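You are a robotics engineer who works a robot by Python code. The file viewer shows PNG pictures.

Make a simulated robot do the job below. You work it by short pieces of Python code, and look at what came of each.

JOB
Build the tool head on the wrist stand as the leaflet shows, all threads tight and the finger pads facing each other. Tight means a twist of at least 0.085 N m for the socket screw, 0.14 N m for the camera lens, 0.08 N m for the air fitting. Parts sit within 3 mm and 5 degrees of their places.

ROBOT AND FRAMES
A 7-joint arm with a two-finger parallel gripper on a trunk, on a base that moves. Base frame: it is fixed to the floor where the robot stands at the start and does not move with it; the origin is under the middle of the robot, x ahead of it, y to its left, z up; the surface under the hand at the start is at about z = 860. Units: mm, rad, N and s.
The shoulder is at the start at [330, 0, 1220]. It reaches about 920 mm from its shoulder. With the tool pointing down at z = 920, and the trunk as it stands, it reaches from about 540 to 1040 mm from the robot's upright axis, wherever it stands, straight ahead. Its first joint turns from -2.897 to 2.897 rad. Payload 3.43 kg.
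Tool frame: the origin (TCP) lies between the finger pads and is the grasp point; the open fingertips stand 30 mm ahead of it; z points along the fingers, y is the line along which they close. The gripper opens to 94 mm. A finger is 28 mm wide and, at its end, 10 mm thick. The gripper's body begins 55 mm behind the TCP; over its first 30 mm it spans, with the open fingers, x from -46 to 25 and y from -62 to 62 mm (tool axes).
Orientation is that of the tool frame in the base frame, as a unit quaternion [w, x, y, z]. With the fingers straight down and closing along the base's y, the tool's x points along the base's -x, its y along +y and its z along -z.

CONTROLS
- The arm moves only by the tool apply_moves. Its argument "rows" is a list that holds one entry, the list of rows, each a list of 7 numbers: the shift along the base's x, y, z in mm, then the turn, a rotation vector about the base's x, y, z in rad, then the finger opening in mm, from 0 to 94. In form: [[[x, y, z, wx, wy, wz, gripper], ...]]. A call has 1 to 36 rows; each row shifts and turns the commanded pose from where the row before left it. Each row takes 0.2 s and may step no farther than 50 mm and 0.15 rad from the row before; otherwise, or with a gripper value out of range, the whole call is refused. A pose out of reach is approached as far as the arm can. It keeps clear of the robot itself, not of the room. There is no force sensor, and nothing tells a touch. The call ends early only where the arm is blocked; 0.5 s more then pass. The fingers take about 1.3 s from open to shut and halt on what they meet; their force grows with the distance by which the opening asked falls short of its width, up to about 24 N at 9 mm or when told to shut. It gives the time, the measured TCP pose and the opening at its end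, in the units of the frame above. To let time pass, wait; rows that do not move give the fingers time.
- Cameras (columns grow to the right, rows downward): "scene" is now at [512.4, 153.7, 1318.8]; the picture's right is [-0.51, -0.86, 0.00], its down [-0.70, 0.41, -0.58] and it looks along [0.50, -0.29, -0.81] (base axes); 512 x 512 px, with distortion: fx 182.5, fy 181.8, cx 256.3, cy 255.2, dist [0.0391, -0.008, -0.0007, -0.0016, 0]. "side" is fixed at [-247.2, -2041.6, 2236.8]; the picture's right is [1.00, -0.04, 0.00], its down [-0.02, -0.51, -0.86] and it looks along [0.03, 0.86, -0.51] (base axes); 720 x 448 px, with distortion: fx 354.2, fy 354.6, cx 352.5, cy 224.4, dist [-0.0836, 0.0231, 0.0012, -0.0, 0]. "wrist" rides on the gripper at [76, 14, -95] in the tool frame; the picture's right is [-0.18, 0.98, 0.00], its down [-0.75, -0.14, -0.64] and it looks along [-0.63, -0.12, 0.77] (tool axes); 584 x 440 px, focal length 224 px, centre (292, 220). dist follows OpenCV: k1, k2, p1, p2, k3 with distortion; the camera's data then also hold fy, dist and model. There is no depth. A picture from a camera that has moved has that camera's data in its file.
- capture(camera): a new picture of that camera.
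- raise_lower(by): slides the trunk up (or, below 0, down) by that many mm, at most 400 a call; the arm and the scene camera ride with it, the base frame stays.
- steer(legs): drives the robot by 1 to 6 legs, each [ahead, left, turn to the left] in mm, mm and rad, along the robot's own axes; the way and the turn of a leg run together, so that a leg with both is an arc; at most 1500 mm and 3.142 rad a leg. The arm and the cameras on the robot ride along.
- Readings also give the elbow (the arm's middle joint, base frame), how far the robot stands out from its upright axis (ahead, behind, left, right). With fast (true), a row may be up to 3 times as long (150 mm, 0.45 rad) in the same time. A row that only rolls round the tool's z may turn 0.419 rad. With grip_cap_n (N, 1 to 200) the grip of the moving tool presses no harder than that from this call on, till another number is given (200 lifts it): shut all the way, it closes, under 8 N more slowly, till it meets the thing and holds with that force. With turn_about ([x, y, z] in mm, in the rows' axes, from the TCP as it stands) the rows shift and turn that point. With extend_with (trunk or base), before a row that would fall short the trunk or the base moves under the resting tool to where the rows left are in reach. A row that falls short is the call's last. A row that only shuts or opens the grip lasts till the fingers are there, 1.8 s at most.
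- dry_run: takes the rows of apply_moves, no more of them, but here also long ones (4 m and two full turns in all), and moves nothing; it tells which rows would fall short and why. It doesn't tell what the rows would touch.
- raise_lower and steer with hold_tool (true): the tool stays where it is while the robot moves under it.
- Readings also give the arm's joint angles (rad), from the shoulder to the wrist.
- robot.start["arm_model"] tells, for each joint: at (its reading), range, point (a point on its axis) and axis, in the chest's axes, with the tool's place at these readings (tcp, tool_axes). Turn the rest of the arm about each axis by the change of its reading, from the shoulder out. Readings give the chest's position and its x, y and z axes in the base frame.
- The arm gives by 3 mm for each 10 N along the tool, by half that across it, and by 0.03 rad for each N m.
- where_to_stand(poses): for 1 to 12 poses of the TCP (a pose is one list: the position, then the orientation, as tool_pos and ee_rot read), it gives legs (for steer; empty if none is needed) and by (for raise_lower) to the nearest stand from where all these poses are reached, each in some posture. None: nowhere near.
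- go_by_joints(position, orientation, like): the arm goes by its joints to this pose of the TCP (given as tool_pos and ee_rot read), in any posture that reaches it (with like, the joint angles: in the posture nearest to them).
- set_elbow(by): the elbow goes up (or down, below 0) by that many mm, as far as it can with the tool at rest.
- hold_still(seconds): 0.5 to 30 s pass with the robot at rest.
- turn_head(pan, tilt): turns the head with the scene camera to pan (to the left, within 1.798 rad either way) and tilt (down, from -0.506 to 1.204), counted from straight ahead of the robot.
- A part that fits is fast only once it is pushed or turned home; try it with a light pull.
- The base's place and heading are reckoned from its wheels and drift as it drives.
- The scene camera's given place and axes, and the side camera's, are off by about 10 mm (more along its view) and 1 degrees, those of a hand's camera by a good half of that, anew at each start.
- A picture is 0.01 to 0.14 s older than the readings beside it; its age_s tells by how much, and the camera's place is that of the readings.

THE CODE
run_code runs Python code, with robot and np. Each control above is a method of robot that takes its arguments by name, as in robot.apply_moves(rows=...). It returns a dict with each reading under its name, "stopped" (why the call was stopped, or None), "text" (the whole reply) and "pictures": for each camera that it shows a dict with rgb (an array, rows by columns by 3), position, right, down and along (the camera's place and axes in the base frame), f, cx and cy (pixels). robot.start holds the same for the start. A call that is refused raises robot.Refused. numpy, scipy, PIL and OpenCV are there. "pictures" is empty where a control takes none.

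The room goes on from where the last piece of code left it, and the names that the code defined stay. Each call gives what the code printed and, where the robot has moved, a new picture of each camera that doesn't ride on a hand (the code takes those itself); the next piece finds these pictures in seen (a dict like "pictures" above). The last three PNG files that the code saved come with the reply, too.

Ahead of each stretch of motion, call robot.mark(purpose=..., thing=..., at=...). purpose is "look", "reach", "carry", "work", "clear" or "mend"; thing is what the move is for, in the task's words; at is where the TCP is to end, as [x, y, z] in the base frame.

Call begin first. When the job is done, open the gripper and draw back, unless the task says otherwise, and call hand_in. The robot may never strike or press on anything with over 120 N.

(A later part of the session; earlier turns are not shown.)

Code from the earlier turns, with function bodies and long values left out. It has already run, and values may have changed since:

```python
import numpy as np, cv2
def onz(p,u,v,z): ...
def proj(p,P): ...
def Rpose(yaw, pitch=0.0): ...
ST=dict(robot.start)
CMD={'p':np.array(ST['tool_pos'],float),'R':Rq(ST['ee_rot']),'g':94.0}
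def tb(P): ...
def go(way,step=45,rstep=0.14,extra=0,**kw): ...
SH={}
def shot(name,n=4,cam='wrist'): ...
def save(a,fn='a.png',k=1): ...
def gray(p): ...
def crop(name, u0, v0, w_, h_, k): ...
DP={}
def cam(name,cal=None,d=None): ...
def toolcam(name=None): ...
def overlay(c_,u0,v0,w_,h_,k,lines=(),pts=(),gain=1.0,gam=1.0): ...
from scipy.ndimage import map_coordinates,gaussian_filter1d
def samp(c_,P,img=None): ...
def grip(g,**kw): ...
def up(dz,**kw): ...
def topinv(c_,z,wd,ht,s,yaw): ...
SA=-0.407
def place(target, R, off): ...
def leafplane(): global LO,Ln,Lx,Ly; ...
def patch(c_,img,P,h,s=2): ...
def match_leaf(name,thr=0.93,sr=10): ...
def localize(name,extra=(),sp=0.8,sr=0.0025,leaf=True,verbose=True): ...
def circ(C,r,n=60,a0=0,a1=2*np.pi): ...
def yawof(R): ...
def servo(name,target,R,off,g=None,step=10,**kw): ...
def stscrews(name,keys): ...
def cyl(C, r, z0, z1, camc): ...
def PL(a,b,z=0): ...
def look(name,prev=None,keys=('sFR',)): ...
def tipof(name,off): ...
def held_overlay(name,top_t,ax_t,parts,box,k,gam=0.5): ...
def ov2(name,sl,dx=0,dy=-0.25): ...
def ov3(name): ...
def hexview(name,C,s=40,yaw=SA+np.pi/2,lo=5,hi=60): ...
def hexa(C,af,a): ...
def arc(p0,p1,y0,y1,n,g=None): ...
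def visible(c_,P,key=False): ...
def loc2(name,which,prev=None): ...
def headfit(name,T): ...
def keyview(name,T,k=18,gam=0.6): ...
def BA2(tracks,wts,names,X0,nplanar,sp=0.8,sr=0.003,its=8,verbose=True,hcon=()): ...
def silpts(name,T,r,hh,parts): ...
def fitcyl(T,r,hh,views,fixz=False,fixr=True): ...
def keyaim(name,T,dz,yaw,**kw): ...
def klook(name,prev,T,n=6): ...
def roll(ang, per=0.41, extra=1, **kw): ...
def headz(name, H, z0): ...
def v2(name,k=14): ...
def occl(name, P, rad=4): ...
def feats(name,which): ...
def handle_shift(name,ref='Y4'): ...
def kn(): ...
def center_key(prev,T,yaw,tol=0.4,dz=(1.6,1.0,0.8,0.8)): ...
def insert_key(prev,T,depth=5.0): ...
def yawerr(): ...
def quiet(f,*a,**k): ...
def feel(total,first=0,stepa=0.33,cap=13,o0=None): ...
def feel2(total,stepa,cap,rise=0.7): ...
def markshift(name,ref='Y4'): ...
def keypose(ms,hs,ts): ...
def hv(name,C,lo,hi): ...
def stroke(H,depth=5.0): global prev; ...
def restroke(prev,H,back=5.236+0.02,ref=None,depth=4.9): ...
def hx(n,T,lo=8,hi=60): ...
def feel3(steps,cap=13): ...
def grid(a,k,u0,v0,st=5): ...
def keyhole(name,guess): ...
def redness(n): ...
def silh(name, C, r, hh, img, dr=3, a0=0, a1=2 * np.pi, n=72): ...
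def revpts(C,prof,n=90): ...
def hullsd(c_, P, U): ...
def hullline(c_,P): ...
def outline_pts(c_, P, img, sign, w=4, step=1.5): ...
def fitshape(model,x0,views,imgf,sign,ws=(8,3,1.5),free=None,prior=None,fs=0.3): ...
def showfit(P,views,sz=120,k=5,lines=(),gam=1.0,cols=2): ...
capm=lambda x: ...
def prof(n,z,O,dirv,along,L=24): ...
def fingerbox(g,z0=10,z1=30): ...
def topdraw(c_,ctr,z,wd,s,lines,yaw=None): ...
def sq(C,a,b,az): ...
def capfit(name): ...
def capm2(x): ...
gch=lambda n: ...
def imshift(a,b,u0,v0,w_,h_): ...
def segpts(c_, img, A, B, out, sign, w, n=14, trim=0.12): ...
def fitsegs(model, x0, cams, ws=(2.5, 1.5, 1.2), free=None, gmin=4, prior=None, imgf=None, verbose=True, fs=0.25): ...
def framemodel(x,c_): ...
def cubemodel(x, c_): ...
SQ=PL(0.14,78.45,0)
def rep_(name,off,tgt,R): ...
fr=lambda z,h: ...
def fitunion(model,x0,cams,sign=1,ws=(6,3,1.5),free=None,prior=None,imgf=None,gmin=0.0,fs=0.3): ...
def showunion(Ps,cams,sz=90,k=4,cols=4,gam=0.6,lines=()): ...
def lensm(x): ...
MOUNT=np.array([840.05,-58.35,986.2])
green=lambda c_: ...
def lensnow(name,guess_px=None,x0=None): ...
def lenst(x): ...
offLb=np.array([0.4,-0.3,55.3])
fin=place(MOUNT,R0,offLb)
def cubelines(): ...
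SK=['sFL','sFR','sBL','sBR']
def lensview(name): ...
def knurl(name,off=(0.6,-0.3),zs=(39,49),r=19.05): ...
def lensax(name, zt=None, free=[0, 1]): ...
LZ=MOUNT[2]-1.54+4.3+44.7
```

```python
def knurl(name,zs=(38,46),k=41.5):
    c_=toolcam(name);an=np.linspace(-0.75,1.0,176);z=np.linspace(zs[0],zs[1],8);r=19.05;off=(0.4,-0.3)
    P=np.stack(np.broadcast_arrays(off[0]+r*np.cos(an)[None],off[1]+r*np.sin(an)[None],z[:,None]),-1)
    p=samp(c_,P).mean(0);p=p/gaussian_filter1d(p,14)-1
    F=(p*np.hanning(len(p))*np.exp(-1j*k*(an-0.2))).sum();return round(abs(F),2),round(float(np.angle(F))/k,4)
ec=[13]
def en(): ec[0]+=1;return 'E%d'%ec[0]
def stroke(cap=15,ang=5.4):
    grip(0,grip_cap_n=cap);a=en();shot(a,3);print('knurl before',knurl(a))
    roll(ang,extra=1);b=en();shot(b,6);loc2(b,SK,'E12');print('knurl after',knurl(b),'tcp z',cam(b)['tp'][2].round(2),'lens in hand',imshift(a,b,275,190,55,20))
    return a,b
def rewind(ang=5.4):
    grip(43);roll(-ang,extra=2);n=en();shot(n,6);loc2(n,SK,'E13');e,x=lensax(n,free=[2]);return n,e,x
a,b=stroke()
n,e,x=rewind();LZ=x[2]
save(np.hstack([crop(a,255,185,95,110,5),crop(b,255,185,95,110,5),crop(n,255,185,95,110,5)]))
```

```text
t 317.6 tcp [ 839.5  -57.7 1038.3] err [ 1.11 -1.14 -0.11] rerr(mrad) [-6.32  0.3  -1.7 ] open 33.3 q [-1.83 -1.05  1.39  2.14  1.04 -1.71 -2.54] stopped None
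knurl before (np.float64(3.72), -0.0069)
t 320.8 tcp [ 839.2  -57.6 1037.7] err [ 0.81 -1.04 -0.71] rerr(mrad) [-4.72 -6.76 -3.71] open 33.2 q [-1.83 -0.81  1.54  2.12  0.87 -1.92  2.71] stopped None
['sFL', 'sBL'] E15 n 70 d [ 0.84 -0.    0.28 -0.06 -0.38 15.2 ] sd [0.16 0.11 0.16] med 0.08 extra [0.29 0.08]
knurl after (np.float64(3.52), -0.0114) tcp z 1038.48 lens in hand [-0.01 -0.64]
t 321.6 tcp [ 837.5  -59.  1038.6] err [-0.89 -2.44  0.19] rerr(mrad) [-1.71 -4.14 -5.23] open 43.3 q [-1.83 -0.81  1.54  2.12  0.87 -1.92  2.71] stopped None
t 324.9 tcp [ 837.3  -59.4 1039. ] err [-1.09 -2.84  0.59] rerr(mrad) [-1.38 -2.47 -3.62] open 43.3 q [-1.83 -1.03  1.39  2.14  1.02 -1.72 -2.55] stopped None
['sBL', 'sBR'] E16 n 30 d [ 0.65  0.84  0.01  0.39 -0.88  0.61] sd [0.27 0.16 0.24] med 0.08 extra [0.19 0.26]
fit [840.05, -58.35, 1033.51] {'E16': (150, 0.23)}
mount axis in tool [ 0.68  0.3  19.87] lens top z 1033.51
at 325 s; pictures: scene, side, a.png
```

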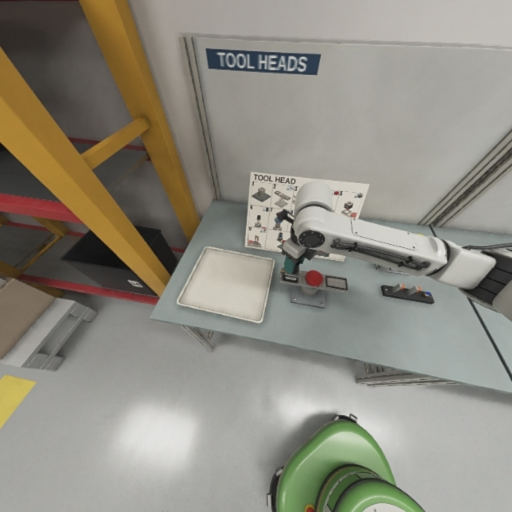

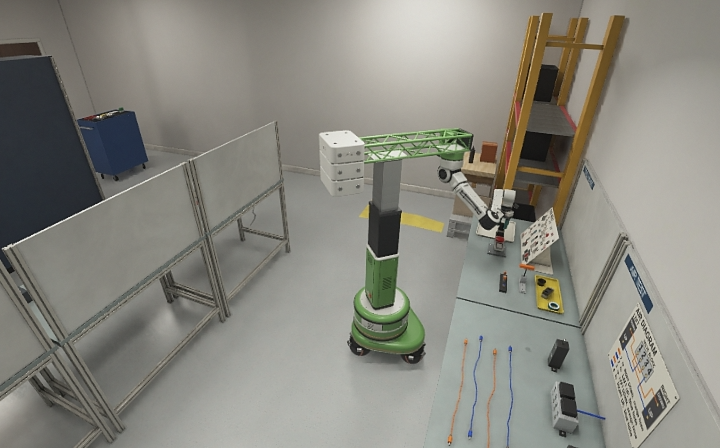

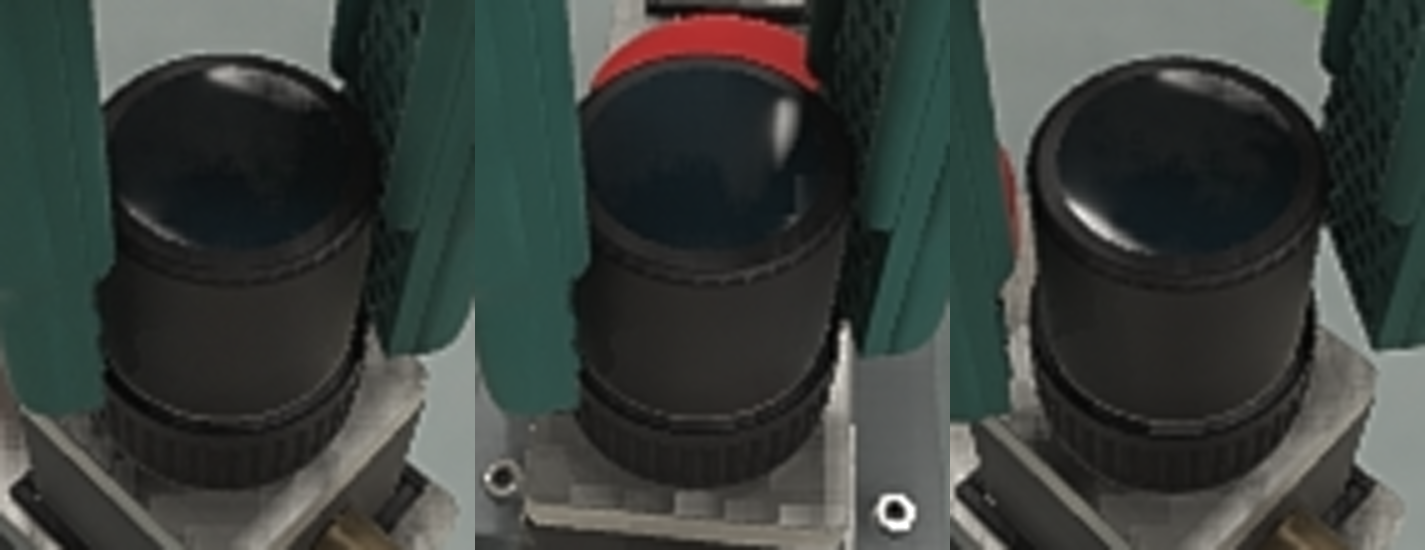

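```python
def rel(a,b):
    l=imshift(a,b,285,270,35,16);t=imshift(a,b,280,190,45,14);q=imshift(a,b,285,292,30,20);print('knurl edge',l,'lens top',t,'cube corner',q,'rel',(l-q).round(2),(t-q).round(2))
rel('E13','E16')
a,b=stroke()
n,e,x=rewind();LZ=x[2];rel('E16',n);rel('E13',n)
save(np.hstack([crop(k_,255,185,95,130,5) for k_ in ['E13','E16',n]]))
```

```text
knurl edge [-0.95  0.41] lens top [-0.49  0.78] cube corner [-0.6   0.06] rel [-0.35  0.35] [0.11 0.72]
t 326.1 tcp [ 837.7  -59.4 1038.7] err [-0.69 -2.84  0.29] rerr(mrad) [ 0.    0.   -5.55] open 32.9 q [-1.83 -1.03  1.39  2.14  1.02 -1.72 -2.55] stopped None
knurl before (np.float64(3.03), -0.0672)
t 329.5 tcp [ 837.7  -59.5 1038.5] err [-0.69 -2.94  0.09] rerr(mrad) [-0.39 -5.64 -8.05] open 32.9 q [-1.83 -0.8   1.54  2.12  0.87 -1.92  2.71] stopped None
['sFL', 'sBL'] E18 n 68 d [ 1.45  0.94 -0.22  3.08 -0.26  4.07] sd [0.16 0.11 0.16] med 0.08 extra [0.33 0.18]
knurl after (np.float64(3.02), -0.0688) tcp z 1038.11 lens in hand [-0.04 -0.63]
t 330.3 tcp [ 837.3  -59.2 1039. ] err [-1.09 -2.64  0.59] rerr(mrad) [-0.39 -5.64 -6.53] open 43.2 q [-1.83 -0.8   1.54  2.12  0.87 -1.93  2.71] stopped None
t 333.6 tcp [ 837.2  -59.  1038.4] err [-1.19 -2.44 -0.01] rerr(mrad) [-8.24 -0.24 -1.7 ] open 43.2 q [-1.83 -1.02  1.4   2.13  1.01 -1.73 -2.56] stopped None
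['sBL', 'sBR'] E19 n 30 d [ 1.    0.55  0.44  0.14 -2.89 -0.97] sd [0.27 0.16 0.24] med 0.07 extra [0.18 0.19]
fit [840.05, -58.35, 1032.38] {'E19': (156, 0.18)}
mount axis in tool [ 0.89  0.2  19.77] lens top z 1032.38
knurl edge [0.49 0.99] lens top [0.11 1.2 ] cube corner [0.2  0.81] rel [0.29 0.18] [-0.09  0.39]
knurl edge [0.15 1.27] lens top [-0.38  1.97] cube corner [-0.44  0.9 ] rel [0.59 0.37] [0.06 1.07]
at 334 s; pictures: scene, side, a.png
```

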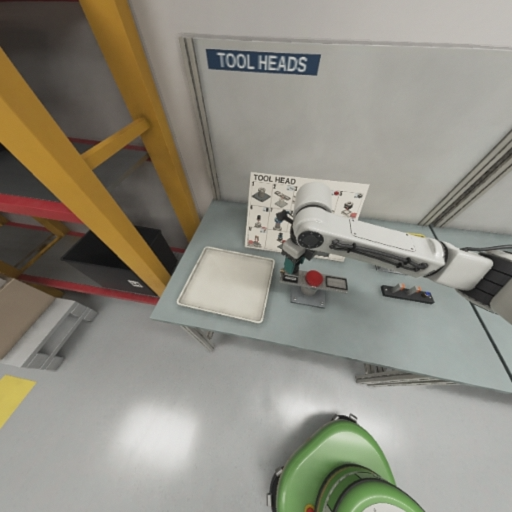

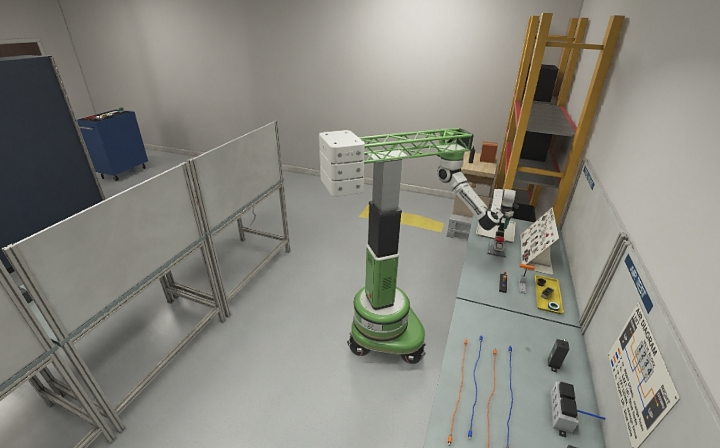

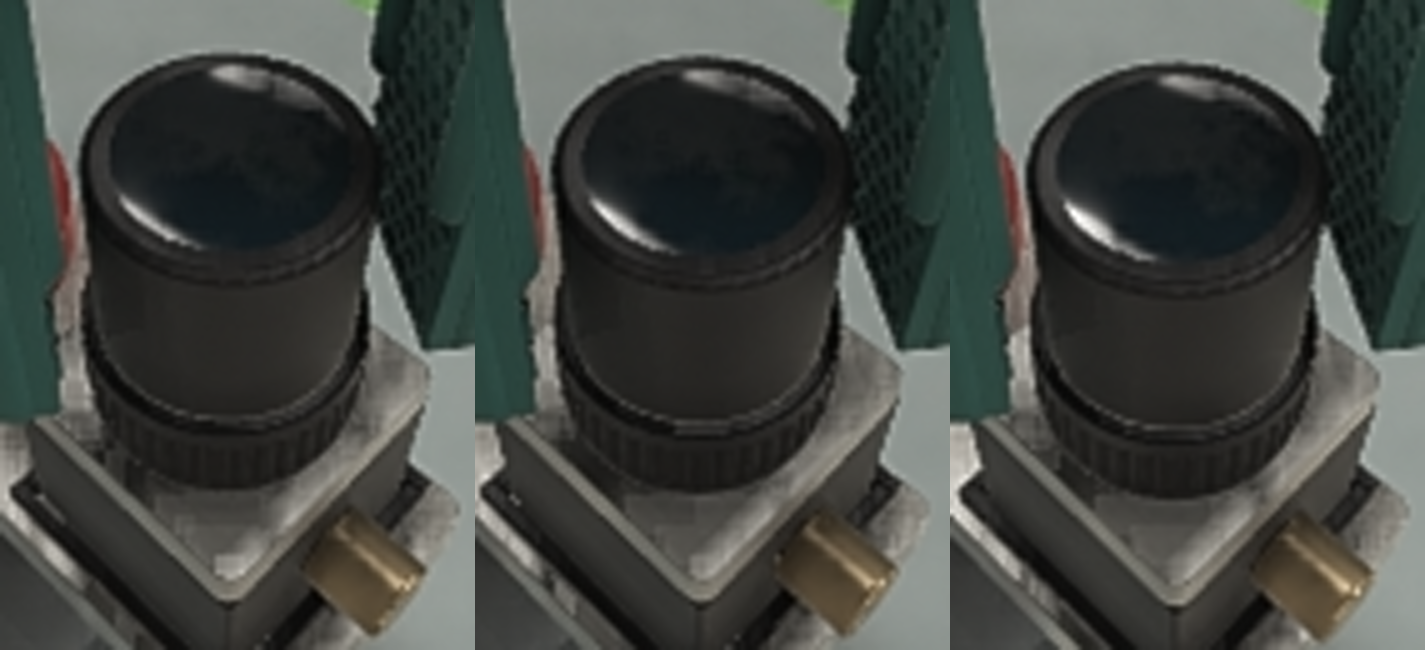

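```python
go([(CMD['p']+CMD['R']@np.array([0.5,0.1,1.3]),None,None)])
a,b=stroke()
save(np.hstack([crop(k_,255,185,95,130,5) for k_ in [a,b]]))
```

```text
t 334.0 tcp [ 837.3  -59.3 1038.5] err [-1.57 -2.92  1.39] rerr(mrad) [-5.77 -1.62 -6.09] open 43.2 q [-1.83 -1.02  1.4   2.13  1.01 -1.73 -2.55] stopped None
t 335.2 tcp [ 838.   -58.6 1036.8] err [-0.87 -2.22 -0.31] rerr(mrad) [-8.24 -0.24 -6.09] open 33.5 q [-1.83 -1.02  1.4   2.13  1.01 -1.73 -2.55] stopped None
knurl before (np.float64(3.46), 0.0449)
t 339.0 tcp [ 839.   -57.6 1036.3] err [ 0.13 -1.22 -0.81] rerr(mrad) [ 0.92 -7.15 -5.23] open 33.3 q [-1.82 -0.84  1.51  2.12  0.89 -1.89  2.73] stopped None
['sFL', 'sBL'] E21 n 69 d [ 0.4   0.16  0.36  0.23 -0.27  0.3 ] sd [0.16 0.11 0.16] med 0.07 extra [0.32 0.1 ]
knurl after (np.float64(4.11), 0.0302) tcp z 1037.1 lens in hand [-0.1  -0.94]
at 339 s; pictures: scene, side, a.png
```

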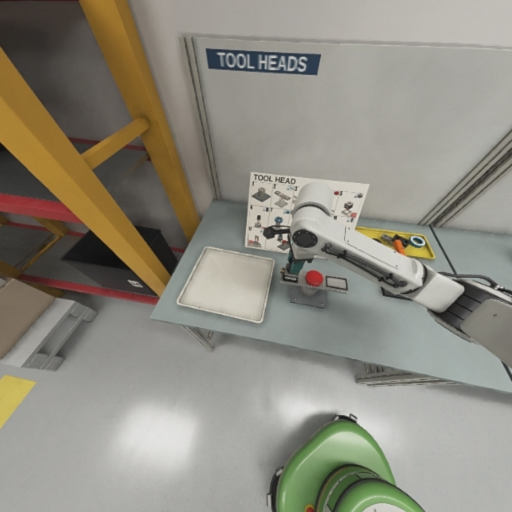

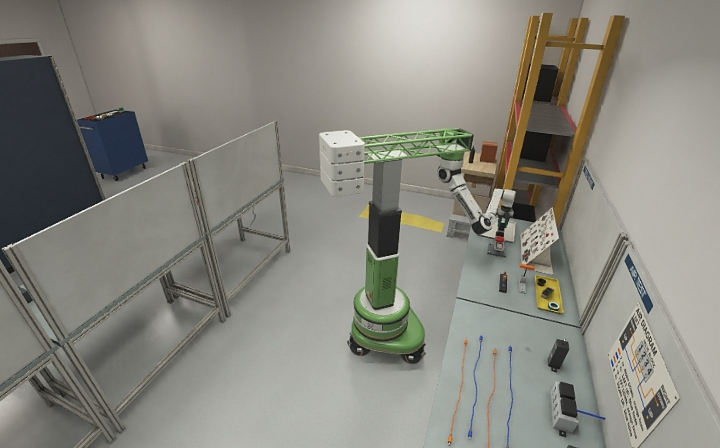

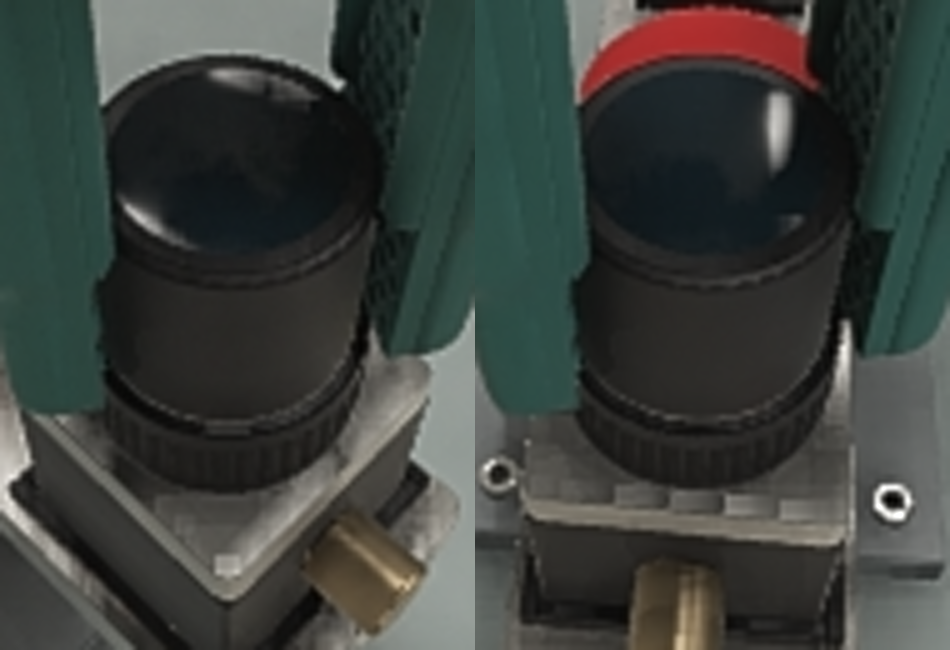

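```python
n,e,x=rewind();LZ=x[2];rel('E19',n)
def wrap(a,k=41.5): p=2*np.pi/k;return (a+p/2)%p-p/2
def parts(total,st=0.83,cap=15):
    a=en();shot(a,3);k0=knurl(a);done=0
    while done<total-1e-6:
        quiet(roll,st,per=0.419,extra=1,grip_cap_n=cap);done+=st;b=en();shot(b,3);k1=knurl(b);dk=wrap(k1[1]-k0[1])
        print(round(done,2),b,k1,'dphase',round(dk,3),'open',ST['opening'],'yawerr',round(yawerr(),1),'q7',ST['joint angles'][6]);k0=k1
        if abs(dk)>0.022: return True,done,b
    return False,done,b
if abs(e[0])<1.0:
    grip(0,grip_cap_n=15);slip,done,b=parts(4.98)
    save(crop(b,245,185,115,130,6))
```

```text
t 340.5 tcp [ 839.1  -57.4 1036.5] err [ 0.23 -1.02 -0.61] rerr(mrad) [-1.9  -6.96 -5.23] open 43.7 q [-1.83 -0.84  1.51  2.12  0.89 -1.89  2.73] stopped None
t 343.8 tcp [ 839.4  -57.7 1036.4] err [ 0.53 -1.32 -0.71] rerr(mrad) [-6.32  0.3  -3.62] open 43.7 q [-1.83 -1.04  1.39  2.13  1.02 -1.71 -2.55] stopped None
['sBL', 'sBR'] E22 n 29 d [ 0.09  0.21  0.29  0.47 -2.49 -3.18] sd [0.27 0.16 0.24] med 0.09 extra [0.18 0.05]
fit [840.05, -58.35, 1031.75] {'E22': (155, 0.29)}
mount axis in tool [-0.16  0.24 19.76] lens top z 1031.75
knurl edge [-0.38 -1.66] lens top [-0.17 -1.7 ] cube corner [ 0.22 -2.31] rel [-0.6   0.65] [-0.39  0.61]
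t 345.0 tcp [ 839.6  -57.7 1035.9] err [ 0.73 -1.32 -1.21] rerr(mrad) [-6.86  2.23 -3.62] open 33.7 q [-1.84 -1.04  1.39  2.13  1.03 -1.71 -2.55] stopped None
0.83 E24 (np.float64(1.86), -0.0132) dphase 0.009 open 33.7 yawerr -5.3 q7 -1.815
1.66 E25 (np.float64(2.88), 0.0099) dphase 0.023 open 33.7 yawerr -5.6 q7 -0.993
at 347 s; pictures: scene, side, a.png
```

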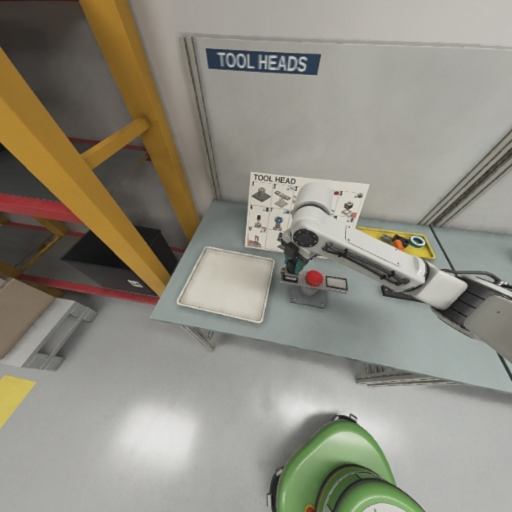

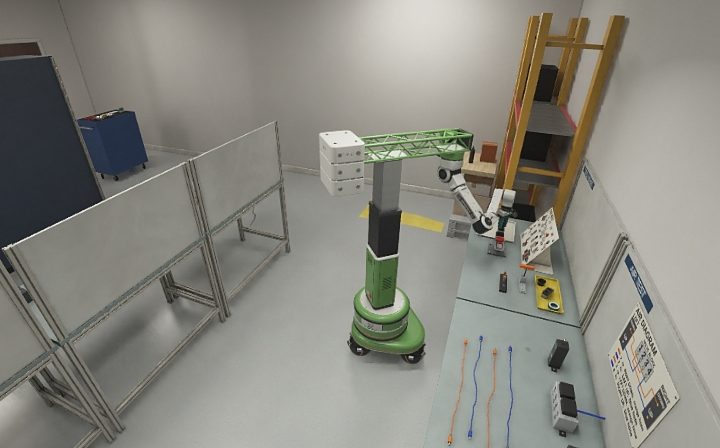

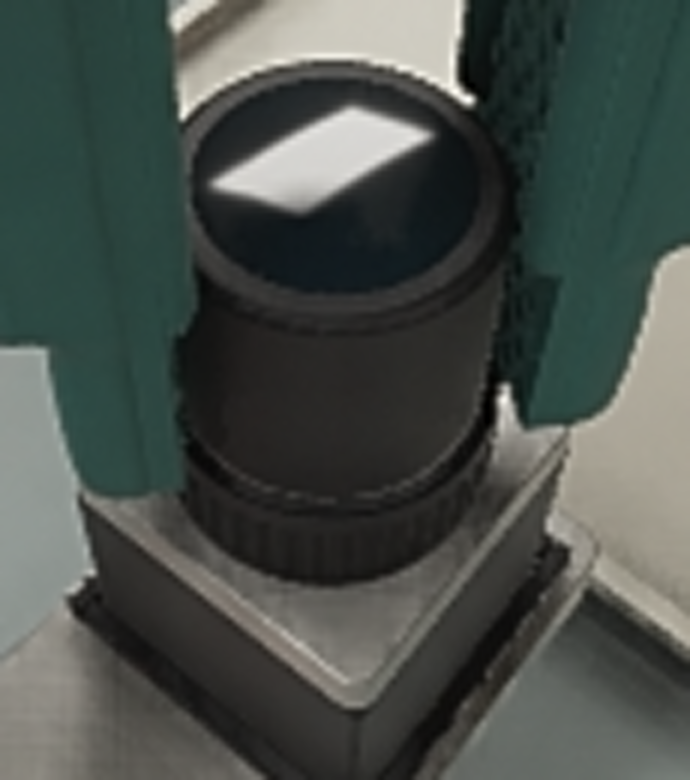

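```python
def parts(total,st=0.83,cap=15,thr=0.035):
    a=en();shot(a,3);k0=knurl(a);done=0;o0=ST['opening']
    while done<total-1e-6:
        quiet(roll,st,per=0.419,extra=1,grip_cap_n=cap);done+=st;b=en();shot(b,3);k1=knurl(b);dk=wrap(k1[1]-k0[1])
        print(round(done,2),b,k1,'dphase',round(dk,3),'open',ST['opening'],'yawerr',round(yawerr(),1),'q7',ST['joint angles'][6]);k0=k1
        if abs(dk)>thr or abs(ST['opening']-o0)>0.25: return True,done,b
    return False,done,b
slip,done,b=parts(3.75,0.75)
save(crop(b,245,185,115,130,6))
```

```text
0.75 E27 (np.float64(2.0), 0.007) dphase -0.003 open 33.7 yawerr -7.4 q7 -0.225
1.5 E28 (np.float64(2.55), -0.0085) dphase -0.015 open 33.7 yawerr -8.0 q7 0.536
2.25 E29 (np.float64(2.13), 0.019) dphase 0.027 open 33.3 yawerr -2.4 q7 1.253
at 350 s; pictures: scene, side, a.png
```

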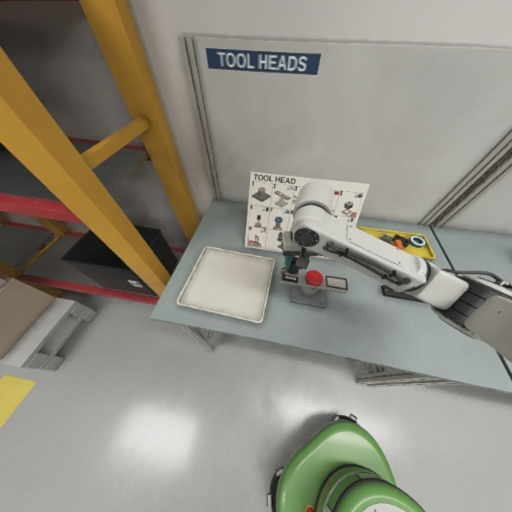

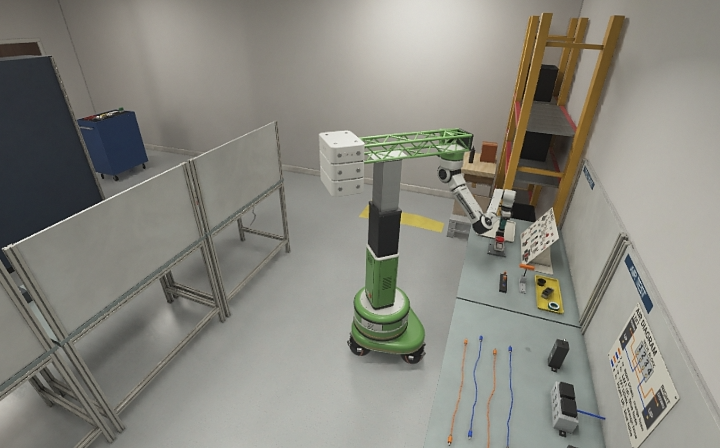

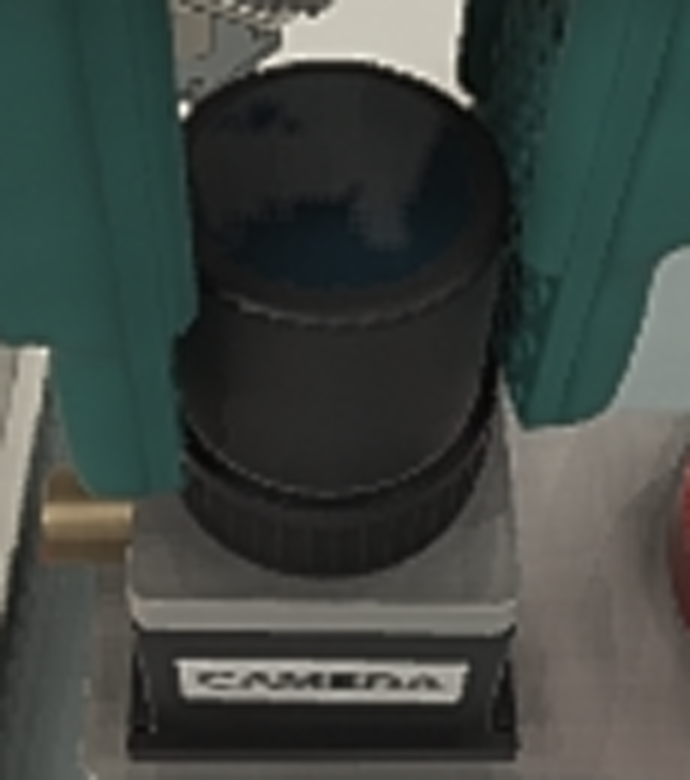

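```python
def small(nst,st=0.05,cap=15):
    a=en();shot(a,4);k0=knurl(a);ims=[crop(a,275,262,55,24,10)]
    for i in range(nst):
        quiet(roll,st,extra=1,grip_cap_n=cap);b=en();shot(b,4);k1=knurl(b);dk=wrap(k1[1]-k0[1]);k0=k1
        print(b,k1,'dphase',round(dk,3),'open',ST['opening'],'yawerr',round(yawerr(),1),'q7',ST['joint angles'][6]);ims.append(crop(b,275,262,55,24,10))
    save(255*(np.clip(np.vstack(ims),0,255)/255)**0.5);return b
b=small(3)
```

```text
E31 (np.float64(2.19), 0.0546) dphase 0.035 open 33.5 yawerr 1.2 q7 1.312
E32 (np.float64(2.39), -0.0554) dphase 0.041 open 33.2 yawerr 6.8 q7 1.353
E33 (np.float64(2.71), 0.0055) dphase 0.061 open 33.5 yawerr 3.9 q7 1.395
at 352 s; pictures: scene, side, a.png
```

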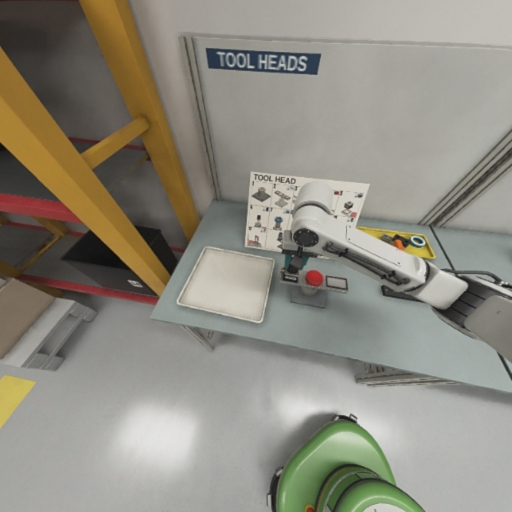

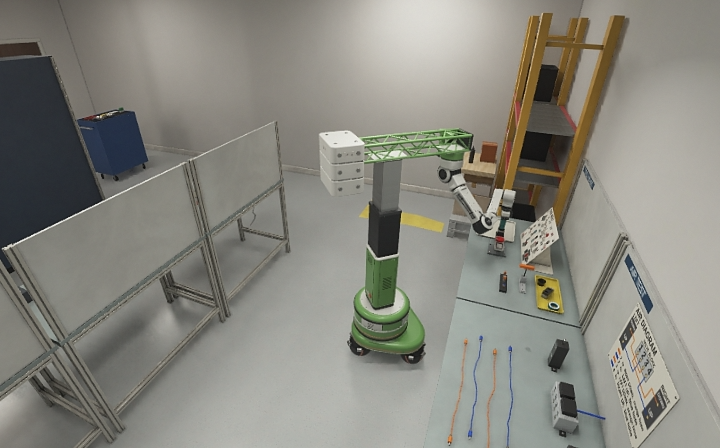

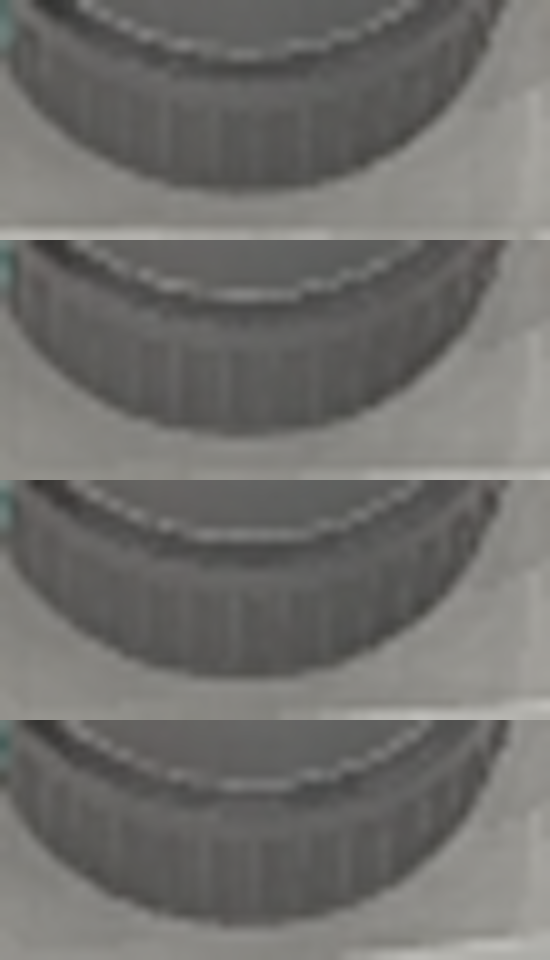

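```python
shot('E34',6);loc2('E34',SK,'E11');c_=cam('E34');e,x=lensax('E34',free=[2])
def cubew(x,c_):
    C=np.array([x[0],x[1],x[2]]);az=SA+x[3];u=np.array([np.cos(az),np.sin(az),0]);v=np.array([-u[1],u[0],0]);h=21.8;Z=np.array([0,0,1.])
    return [(C-u*h-v*18,C-u*h+v*18,-u,1),(C-u*h-v*18-Z*x[4],C-u*h+v*18-Z*x[4],-u,-1)]
xx=fitsegs(cubew,[*MOUNT,0,7.5],{'E34':c_},free=[0,3,4]);print(xx[:3]-MOUNT)
save(overlay(c_,240,180,130,150,6,cubelines()[:1]+[(sq(SQ+[0,0,5],50.4,50.4,SA),(0,255,0))],gam=0.7))
```

```text
['sFL', 'sFR'] E34 n 33 d [0.78 1.04 0.2  2.57 0.61 5.82] sd [0.23 0.13 0.21] med 0.09 extra [0.13 0.09]
fit [840.05, -58.35, 1031.54] {'E34': (113, 0.14)}
mount axis in tool [-0.43 -0.23 20.43] lens top z 1031.54
fit [840.47, -58.35, 986.2, -0.017, 8.056] {'E34': (28, 0.11)}
[0.42 0.   0.  ]
at 352 s; pictures: a.png
```

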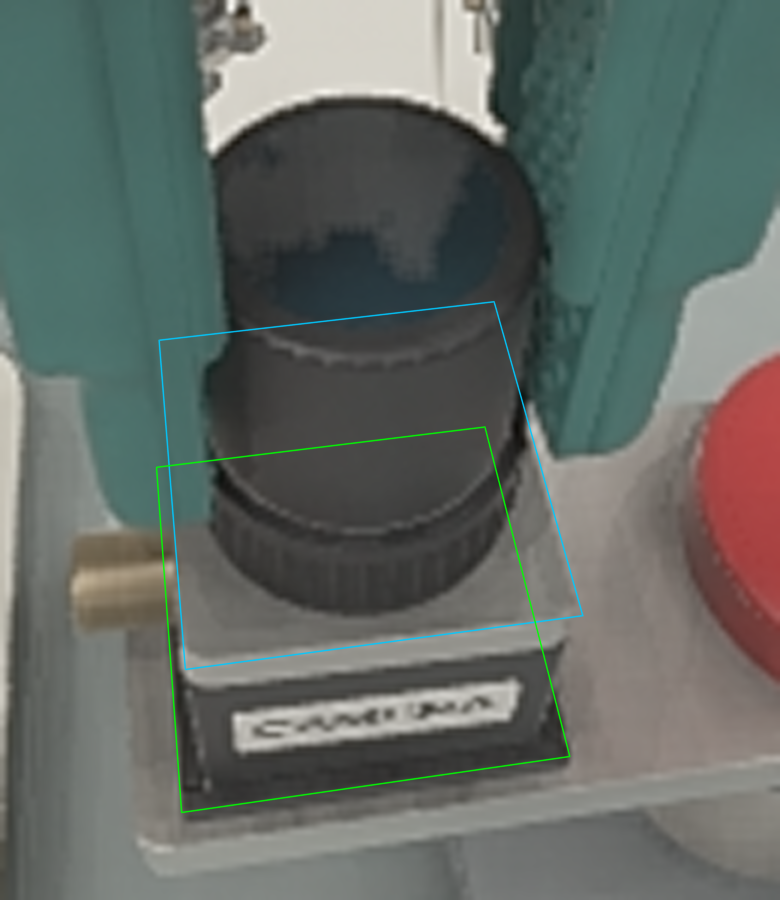

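```python
z0=cam('E34')['tp'][2];print(z0,CMD['p'])
go([(np.r_[CMD['p'][:2],z0-5.2],Rpose(yawof(CMD['R'])+0.012),None)],step=2.5,extra=2,grip_cap_n=200)
shot('E35',6);loc2('E35',SK,'E34');e,x=lensax('E35',free=[2]);print(cam('E35')['tp'][2]-z0)
xx=fitsegs(cubew,[*MOUNT,0,7.5],{'E35':cam('E35')},free=[0,3,4])
robot.mark(purpose='clear',thing='camera lens',at=[838,-70,1090])
go([(np.r_[CMD['p'][:2],z0-0.7],None,None)],step=7)
grip(50)
shot('E36',6);loc2('E36',SK,'E35');e,x=lensax('E36',free=[2]);xx=fitsegs(cubew,[*MOUNT,0,7.5],{'E36':cam('E36')},free=[0,3,4])
```

```text
1037.1795054773938 [ 838.87  -56.38 1037.11]
t 353.0 tcp [ 838.   -58.6 1036.6] err [-0.87 -2.22  4.62] rerr(mrad) [ 0.9  -6.26 -8.15] open 33.1 q [-1.82 -0.86  1.5   2.12  0.91 -1.87  1.4 ] stopped None
['sFL', 'sFR'] E35 n 33 d [0.84 1.06 0.14 2.18 0.89 0.41] sd [0.23 0.14 0.21] med 0.1 extra [0.16 0.1 ]
fit [840.05, -58.35, 1031.3] {'E35': (110, 0.15)}
mount axis in tool [-0.5  -0.22 20.25] lens top z 1031.3
-0.17880609650910628
fit [840.382, -58.35, 986.2, -0.018, 8.125] {'E35': (28, 0.1)}
t 353.4 tcp [ 838.1  -58.6 1036.7] err [-0.77 -2.22  0.22] rerr(mrad) [ 0.9  -6.26 -8.15] open 33.1 q [-1.82 -0.86  1.5   2.12  0.91 -1.87  1.4 ] stopped None
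t 354.4 tcp [ 838.4  -58.6 1036.4] err [-0.47 -2.22 -0.08] rerr(mrad) [ 1.26 -4.29 -8.15] open 50.1 q [-1.83 -0.86  1.5   2.12  0.91 -1.87  1.4 ] stopped None
['sFL', 'sFR'] E36 n 34 d [ 0.57  1.17  0.03  1.79 -0.22  0.27] sd [0.22 0.16 0.2 ] med 0.1 extra [0.15 0.1 ]
fit [840.05, -58.35, 1030.88] {'E36': (163, 0.11)}
mount axis in tool [-0.47 -0.35 19.93] lens top z 1030.88
fit [840.016, -58.35, 986.2, -0.015, 8.021] {'E36': (28, 0.1)}
at 354 s; pictures: scene, side
```

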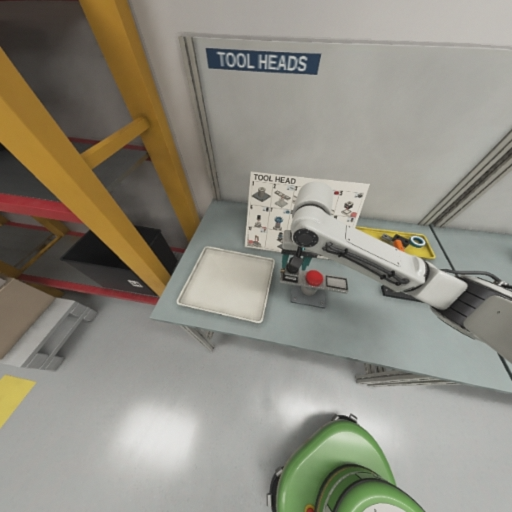

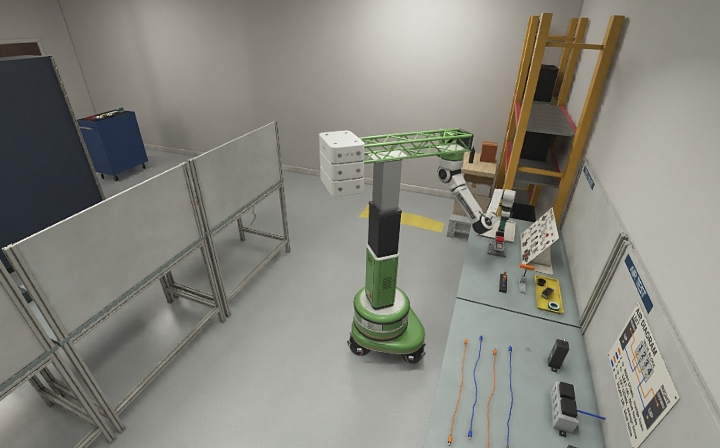

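```python
save(SH['K1']['rgb'][::-1,::-1],'a.png',2)
for nm,P in [('ring',[907,-684,875]),('hood',[936,-500,880]),('body',[920,-590,890]),('fit',[672,-533,890]),('f1',[715,-437,900])]:
    v=[]
    for n in SH:
        if n in('tmp','sc') or 'q' not in SH[n]: continue
        c_=cam(n);u=proj(c_,P)[0];dep=(np.array(P)-c_['position'])@c_['along']
        if 10<u[0]<574 and 10<u[1]<430 and 0<dep<330: v.append((int(dep),n,(583-int(u[0]),439-int(u[1]))))
    v.sort();print(nm,v[:26])
ims=[topdraw(cam(n),[920,-590],880,280,2.4,[]) for n in ['Y9','Y1','Y5','K1']]
save(np.vstack([np.hstack(ims[:2]),np.hstack(ims[2:])]),'b.png')
```

```text
ring [(211, 'K1', (504, 370)), (295, 'Y2', (407, 149)), (295, 'Y8', (408, 150)), (296, 'Y3', (406, 150)), (323, 'Y7', (398, 171)), (328, 'Y6', (396, 174))]
hood [(188, 'K6', (408, 189)), (199, 'K5', (400, 204)), (202, 'K7', (400, 209)), (208, 'K3', (388, 149)), (221, 'K2', (382, 164)), (228, 'K4', (379, 172)), (241, 'Y2', (276, 188)), (241, 'Y8', (278, 190)), (243, 'Y3', (276, 188)), (269, 'Y7', (279, 211)), (275, 'Y6', (279, 213)), (278, 'Y5', (277, 218)), (284, 'Y4', (280, 222)), (292, 'Z2', (11, 260)), (294, 'Z3', (13, 258)), (294, 'Z4', (13, 257)), (297, 'Y1', (281, 229)), (314, 'Y9', (285, 233)), (316, 'K1', (378, 226))]
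body [(115, 'K6', (551, 252)), (126, 'K5', (527, 270)), (129, 'K7', (524, 277)), (148, 'K3', (484, 207)), (160, 'K2', (469, 223)), (167, 'K4', (460, 231)), (254, 'K1', (431, 278)), (257, 'Y2', (350, 159)), (257, 'Y8', (351, 160)), (258, 'Y3', (349, 159)), (285, 'Y7', (345, 183)), (290, 'Y6', (344, 186)), (294, 'Y5', (341, 191)), (300, 'Y4', (343, 195)), (313, 'Y1', (341, 203))]
fit [(90, 'K3', (17, 377)), (102, 'K2', (49, 380)), (109, 'K4', (65, 384)), (178, 'Y9', (501, 427)), (197, 'K1', (202, 375)), (318, 'Z17', (10, 219)), (319, 'Z16', (10, 219)), (322, 'Z23', (16, 210)), (324, 'Z20', (18, 210)), (324, 'Z22', (17, 212)), (326, 'Z19', (19, 212))]
f1 [(126, 'K6', (76, 234)), (139, 'K5', (94, 254)), (140, 'K7', (97, 259)), (148, 'K3', (97, 185)), (161, 'K2', (112, 203)), (168, 'K4', (119, 212)), (254, 'Z30', (14, 273)), (256, 'K1', (207, 265)), (257, 'Z29', (17, 276)), (258, 'Z36', (18, 267)), (259, 'Z26', (23, 264)), (259, 'Z33', (20, 272)), (259, 'Z34', (19, 272)), (259, 'Z35', (20, 271)), (260, 'Z25', (23, 265)), (260, 'Z32', (21, 271)), (262, 'Z38', (22, 265)), (262, 'Z41', (23, 265)), (262, 'Z43', (23, 263)), (263, 'Z39', (23, 264)), (263, 'Z40', (23, 265)), (264, 'Z42', (25, 264)), (264, 'Z69', (569, 266)), (278, 'Z62', (44, 241)), (281, 'Z14', (49, 238)), (282, 'Z61', (46, 243))]
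at 354 s; pictures: a.png, b.png
```

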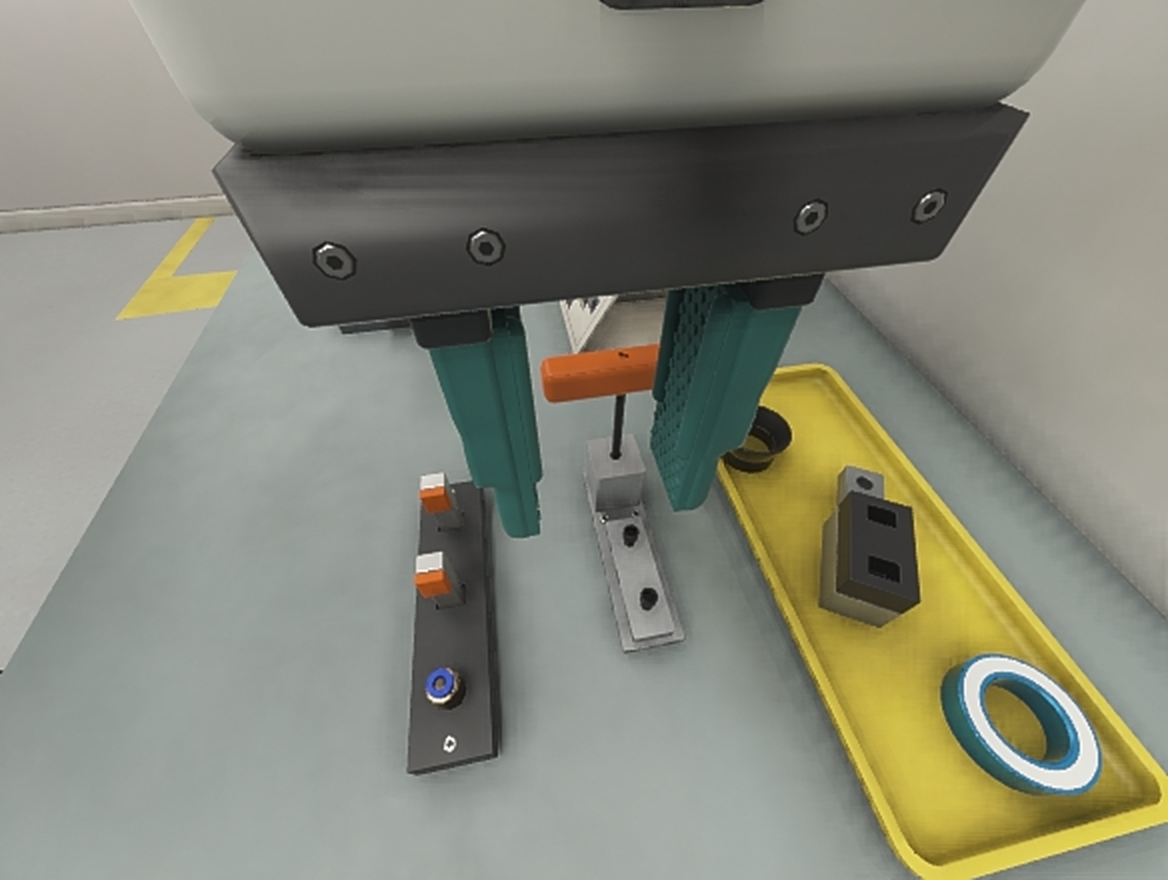

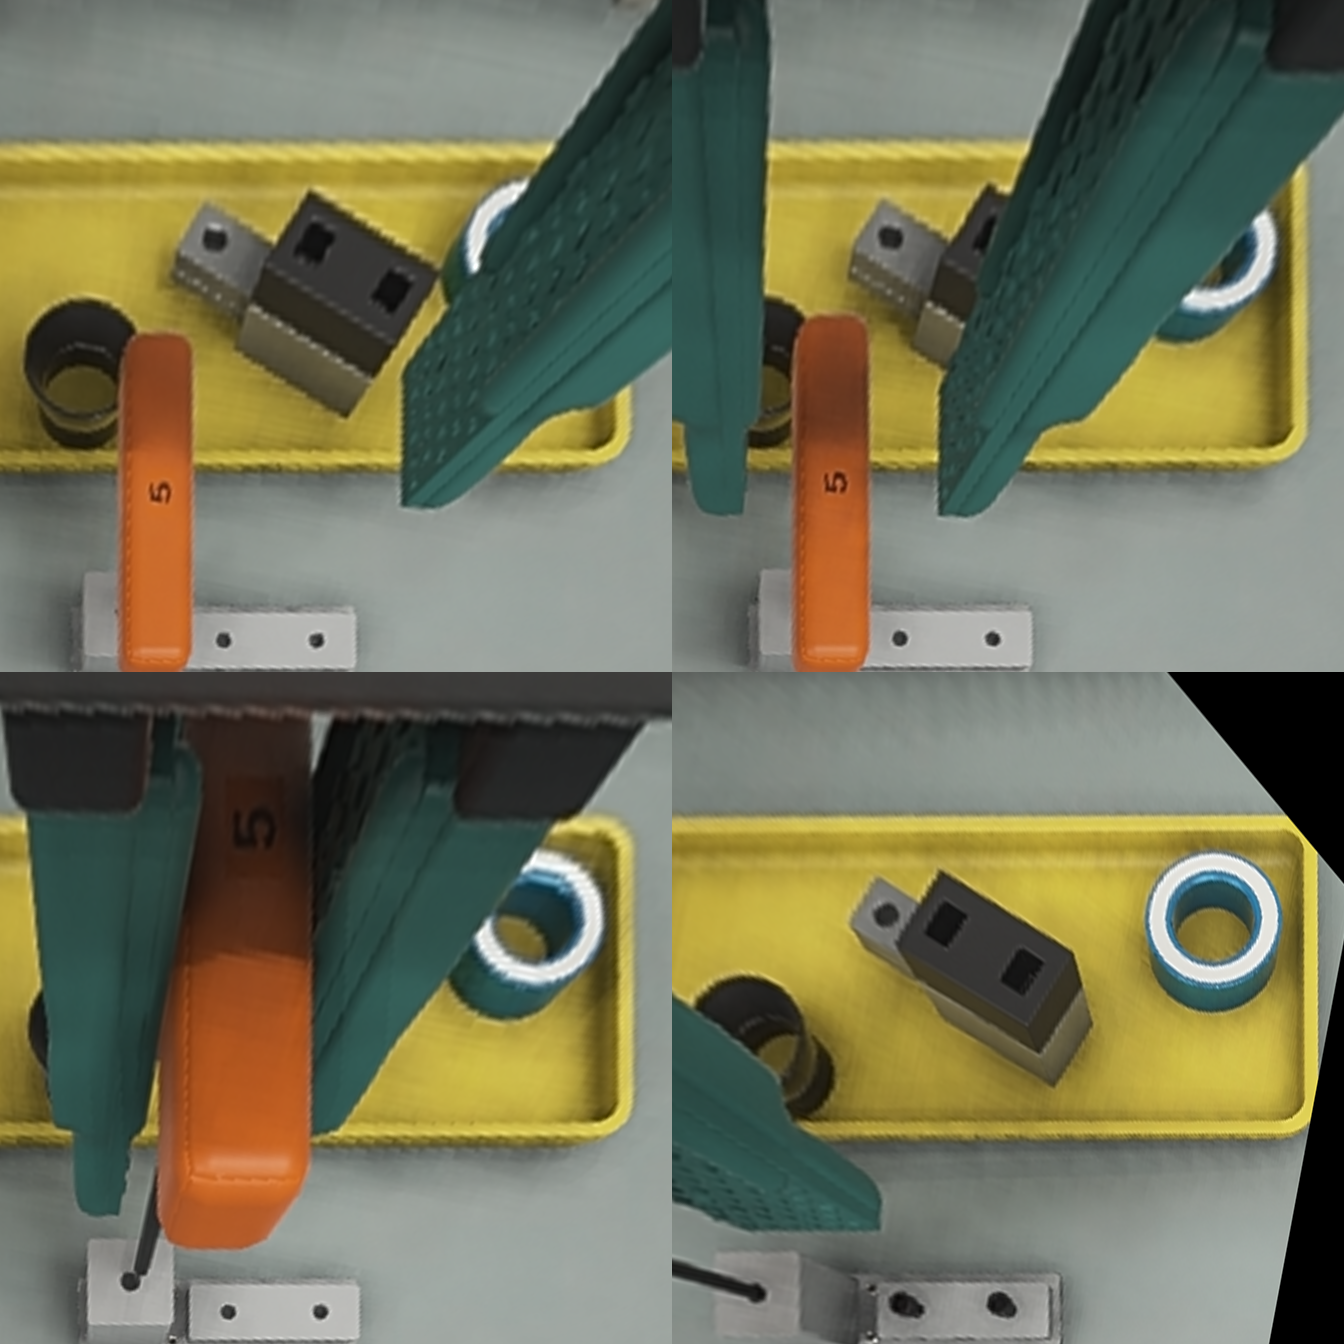

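```python
print({n:(n in DP) for n in ['K1','K2','K3','K4','K5','K6','K7','Y1','Y2','Y3','Y4','Y5','Y8','Y9']})
blue=lambda c_:np.clip(c_['rgb'][...,0]-c_['rgb'][...,2],-30,100)
ringm=lambda x:[revpts(x[:2],[(x[2]-0.7,x[3]),(x[2],x[3]-0.7),(x[2],x[4])],72)]
cs={n:cam(n) for n in ['K1','Y3','Y8','Y5']}
xr=fitunion(ringm,[907,-684,27.5,880,863],cs,imgf=blue,gmin=10);print(tb(np.r_[xr[:2],0]))
hoodm=lambda x:[revpts(x[:2],[(x[2],x[4]),(x[3],x[5])],72),revpts(x[:2],[(x[3],x[5]),(x[3],x[6])],72)]
cs2={n:cam(n) for n in ['K5','K7','K4','K2','K3','Y9']}
xh=fitunion(hoodm,[934,-500,23,19,890,875,863],cs2,gmin=10);print(tb(np.r_[xh[:2],0]))
save(np.vstack([showunion(ringm(xr),cs,sz=90,k=4),showunion(hoodm(xh),cs2,sz=90,k=4)]))
save(np.hstack([crop('K4',380,150,204,170,3),crop('K7',380,170,204,170,3)]),'b.png')
c_=cam('K1');print('wall',tb(onz(c_,583-1000/2,439-450/2,860)),tb(onz(c_,583-1160/2,439-610/2,860)))
```

```text
{'K1': False, 'K2': False, 'K3': False, 'K4': False, 'K5': False, 'K6': False, 'K7': False, 'Y1': True, 'Y2': True, 'Y3': True, 'Y4': True, 'Y5': False, 'Y8': False, 'Y9': False}
fit [919.02, -686.35, 28.4, 873.61, 862.09] {'K1': (68, 0.38), 'Y3': (41, 0.4), 'Y8': (37, 0.44), 'Y5': (42, 0.58)}
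[1120.91 -241.58    0.  ]
fit [940.44, -497.52, 32.9, -1.41, 883.06, 842.64, 868.46] {'K5': (29, 0.1), 'K7': (32, 0.09), 'K4': (12, 0.72), 'K2': (23, 0.57), 'K3': (18, 0.1), 'Y9': (34, 0.48)}
[1061.82  -61.02    0.  ]
wall [1254.27  -80.88  860.  ] [1257.25 -203.12  860.  ]
at 354 s; pictures: a.png, b.png
```

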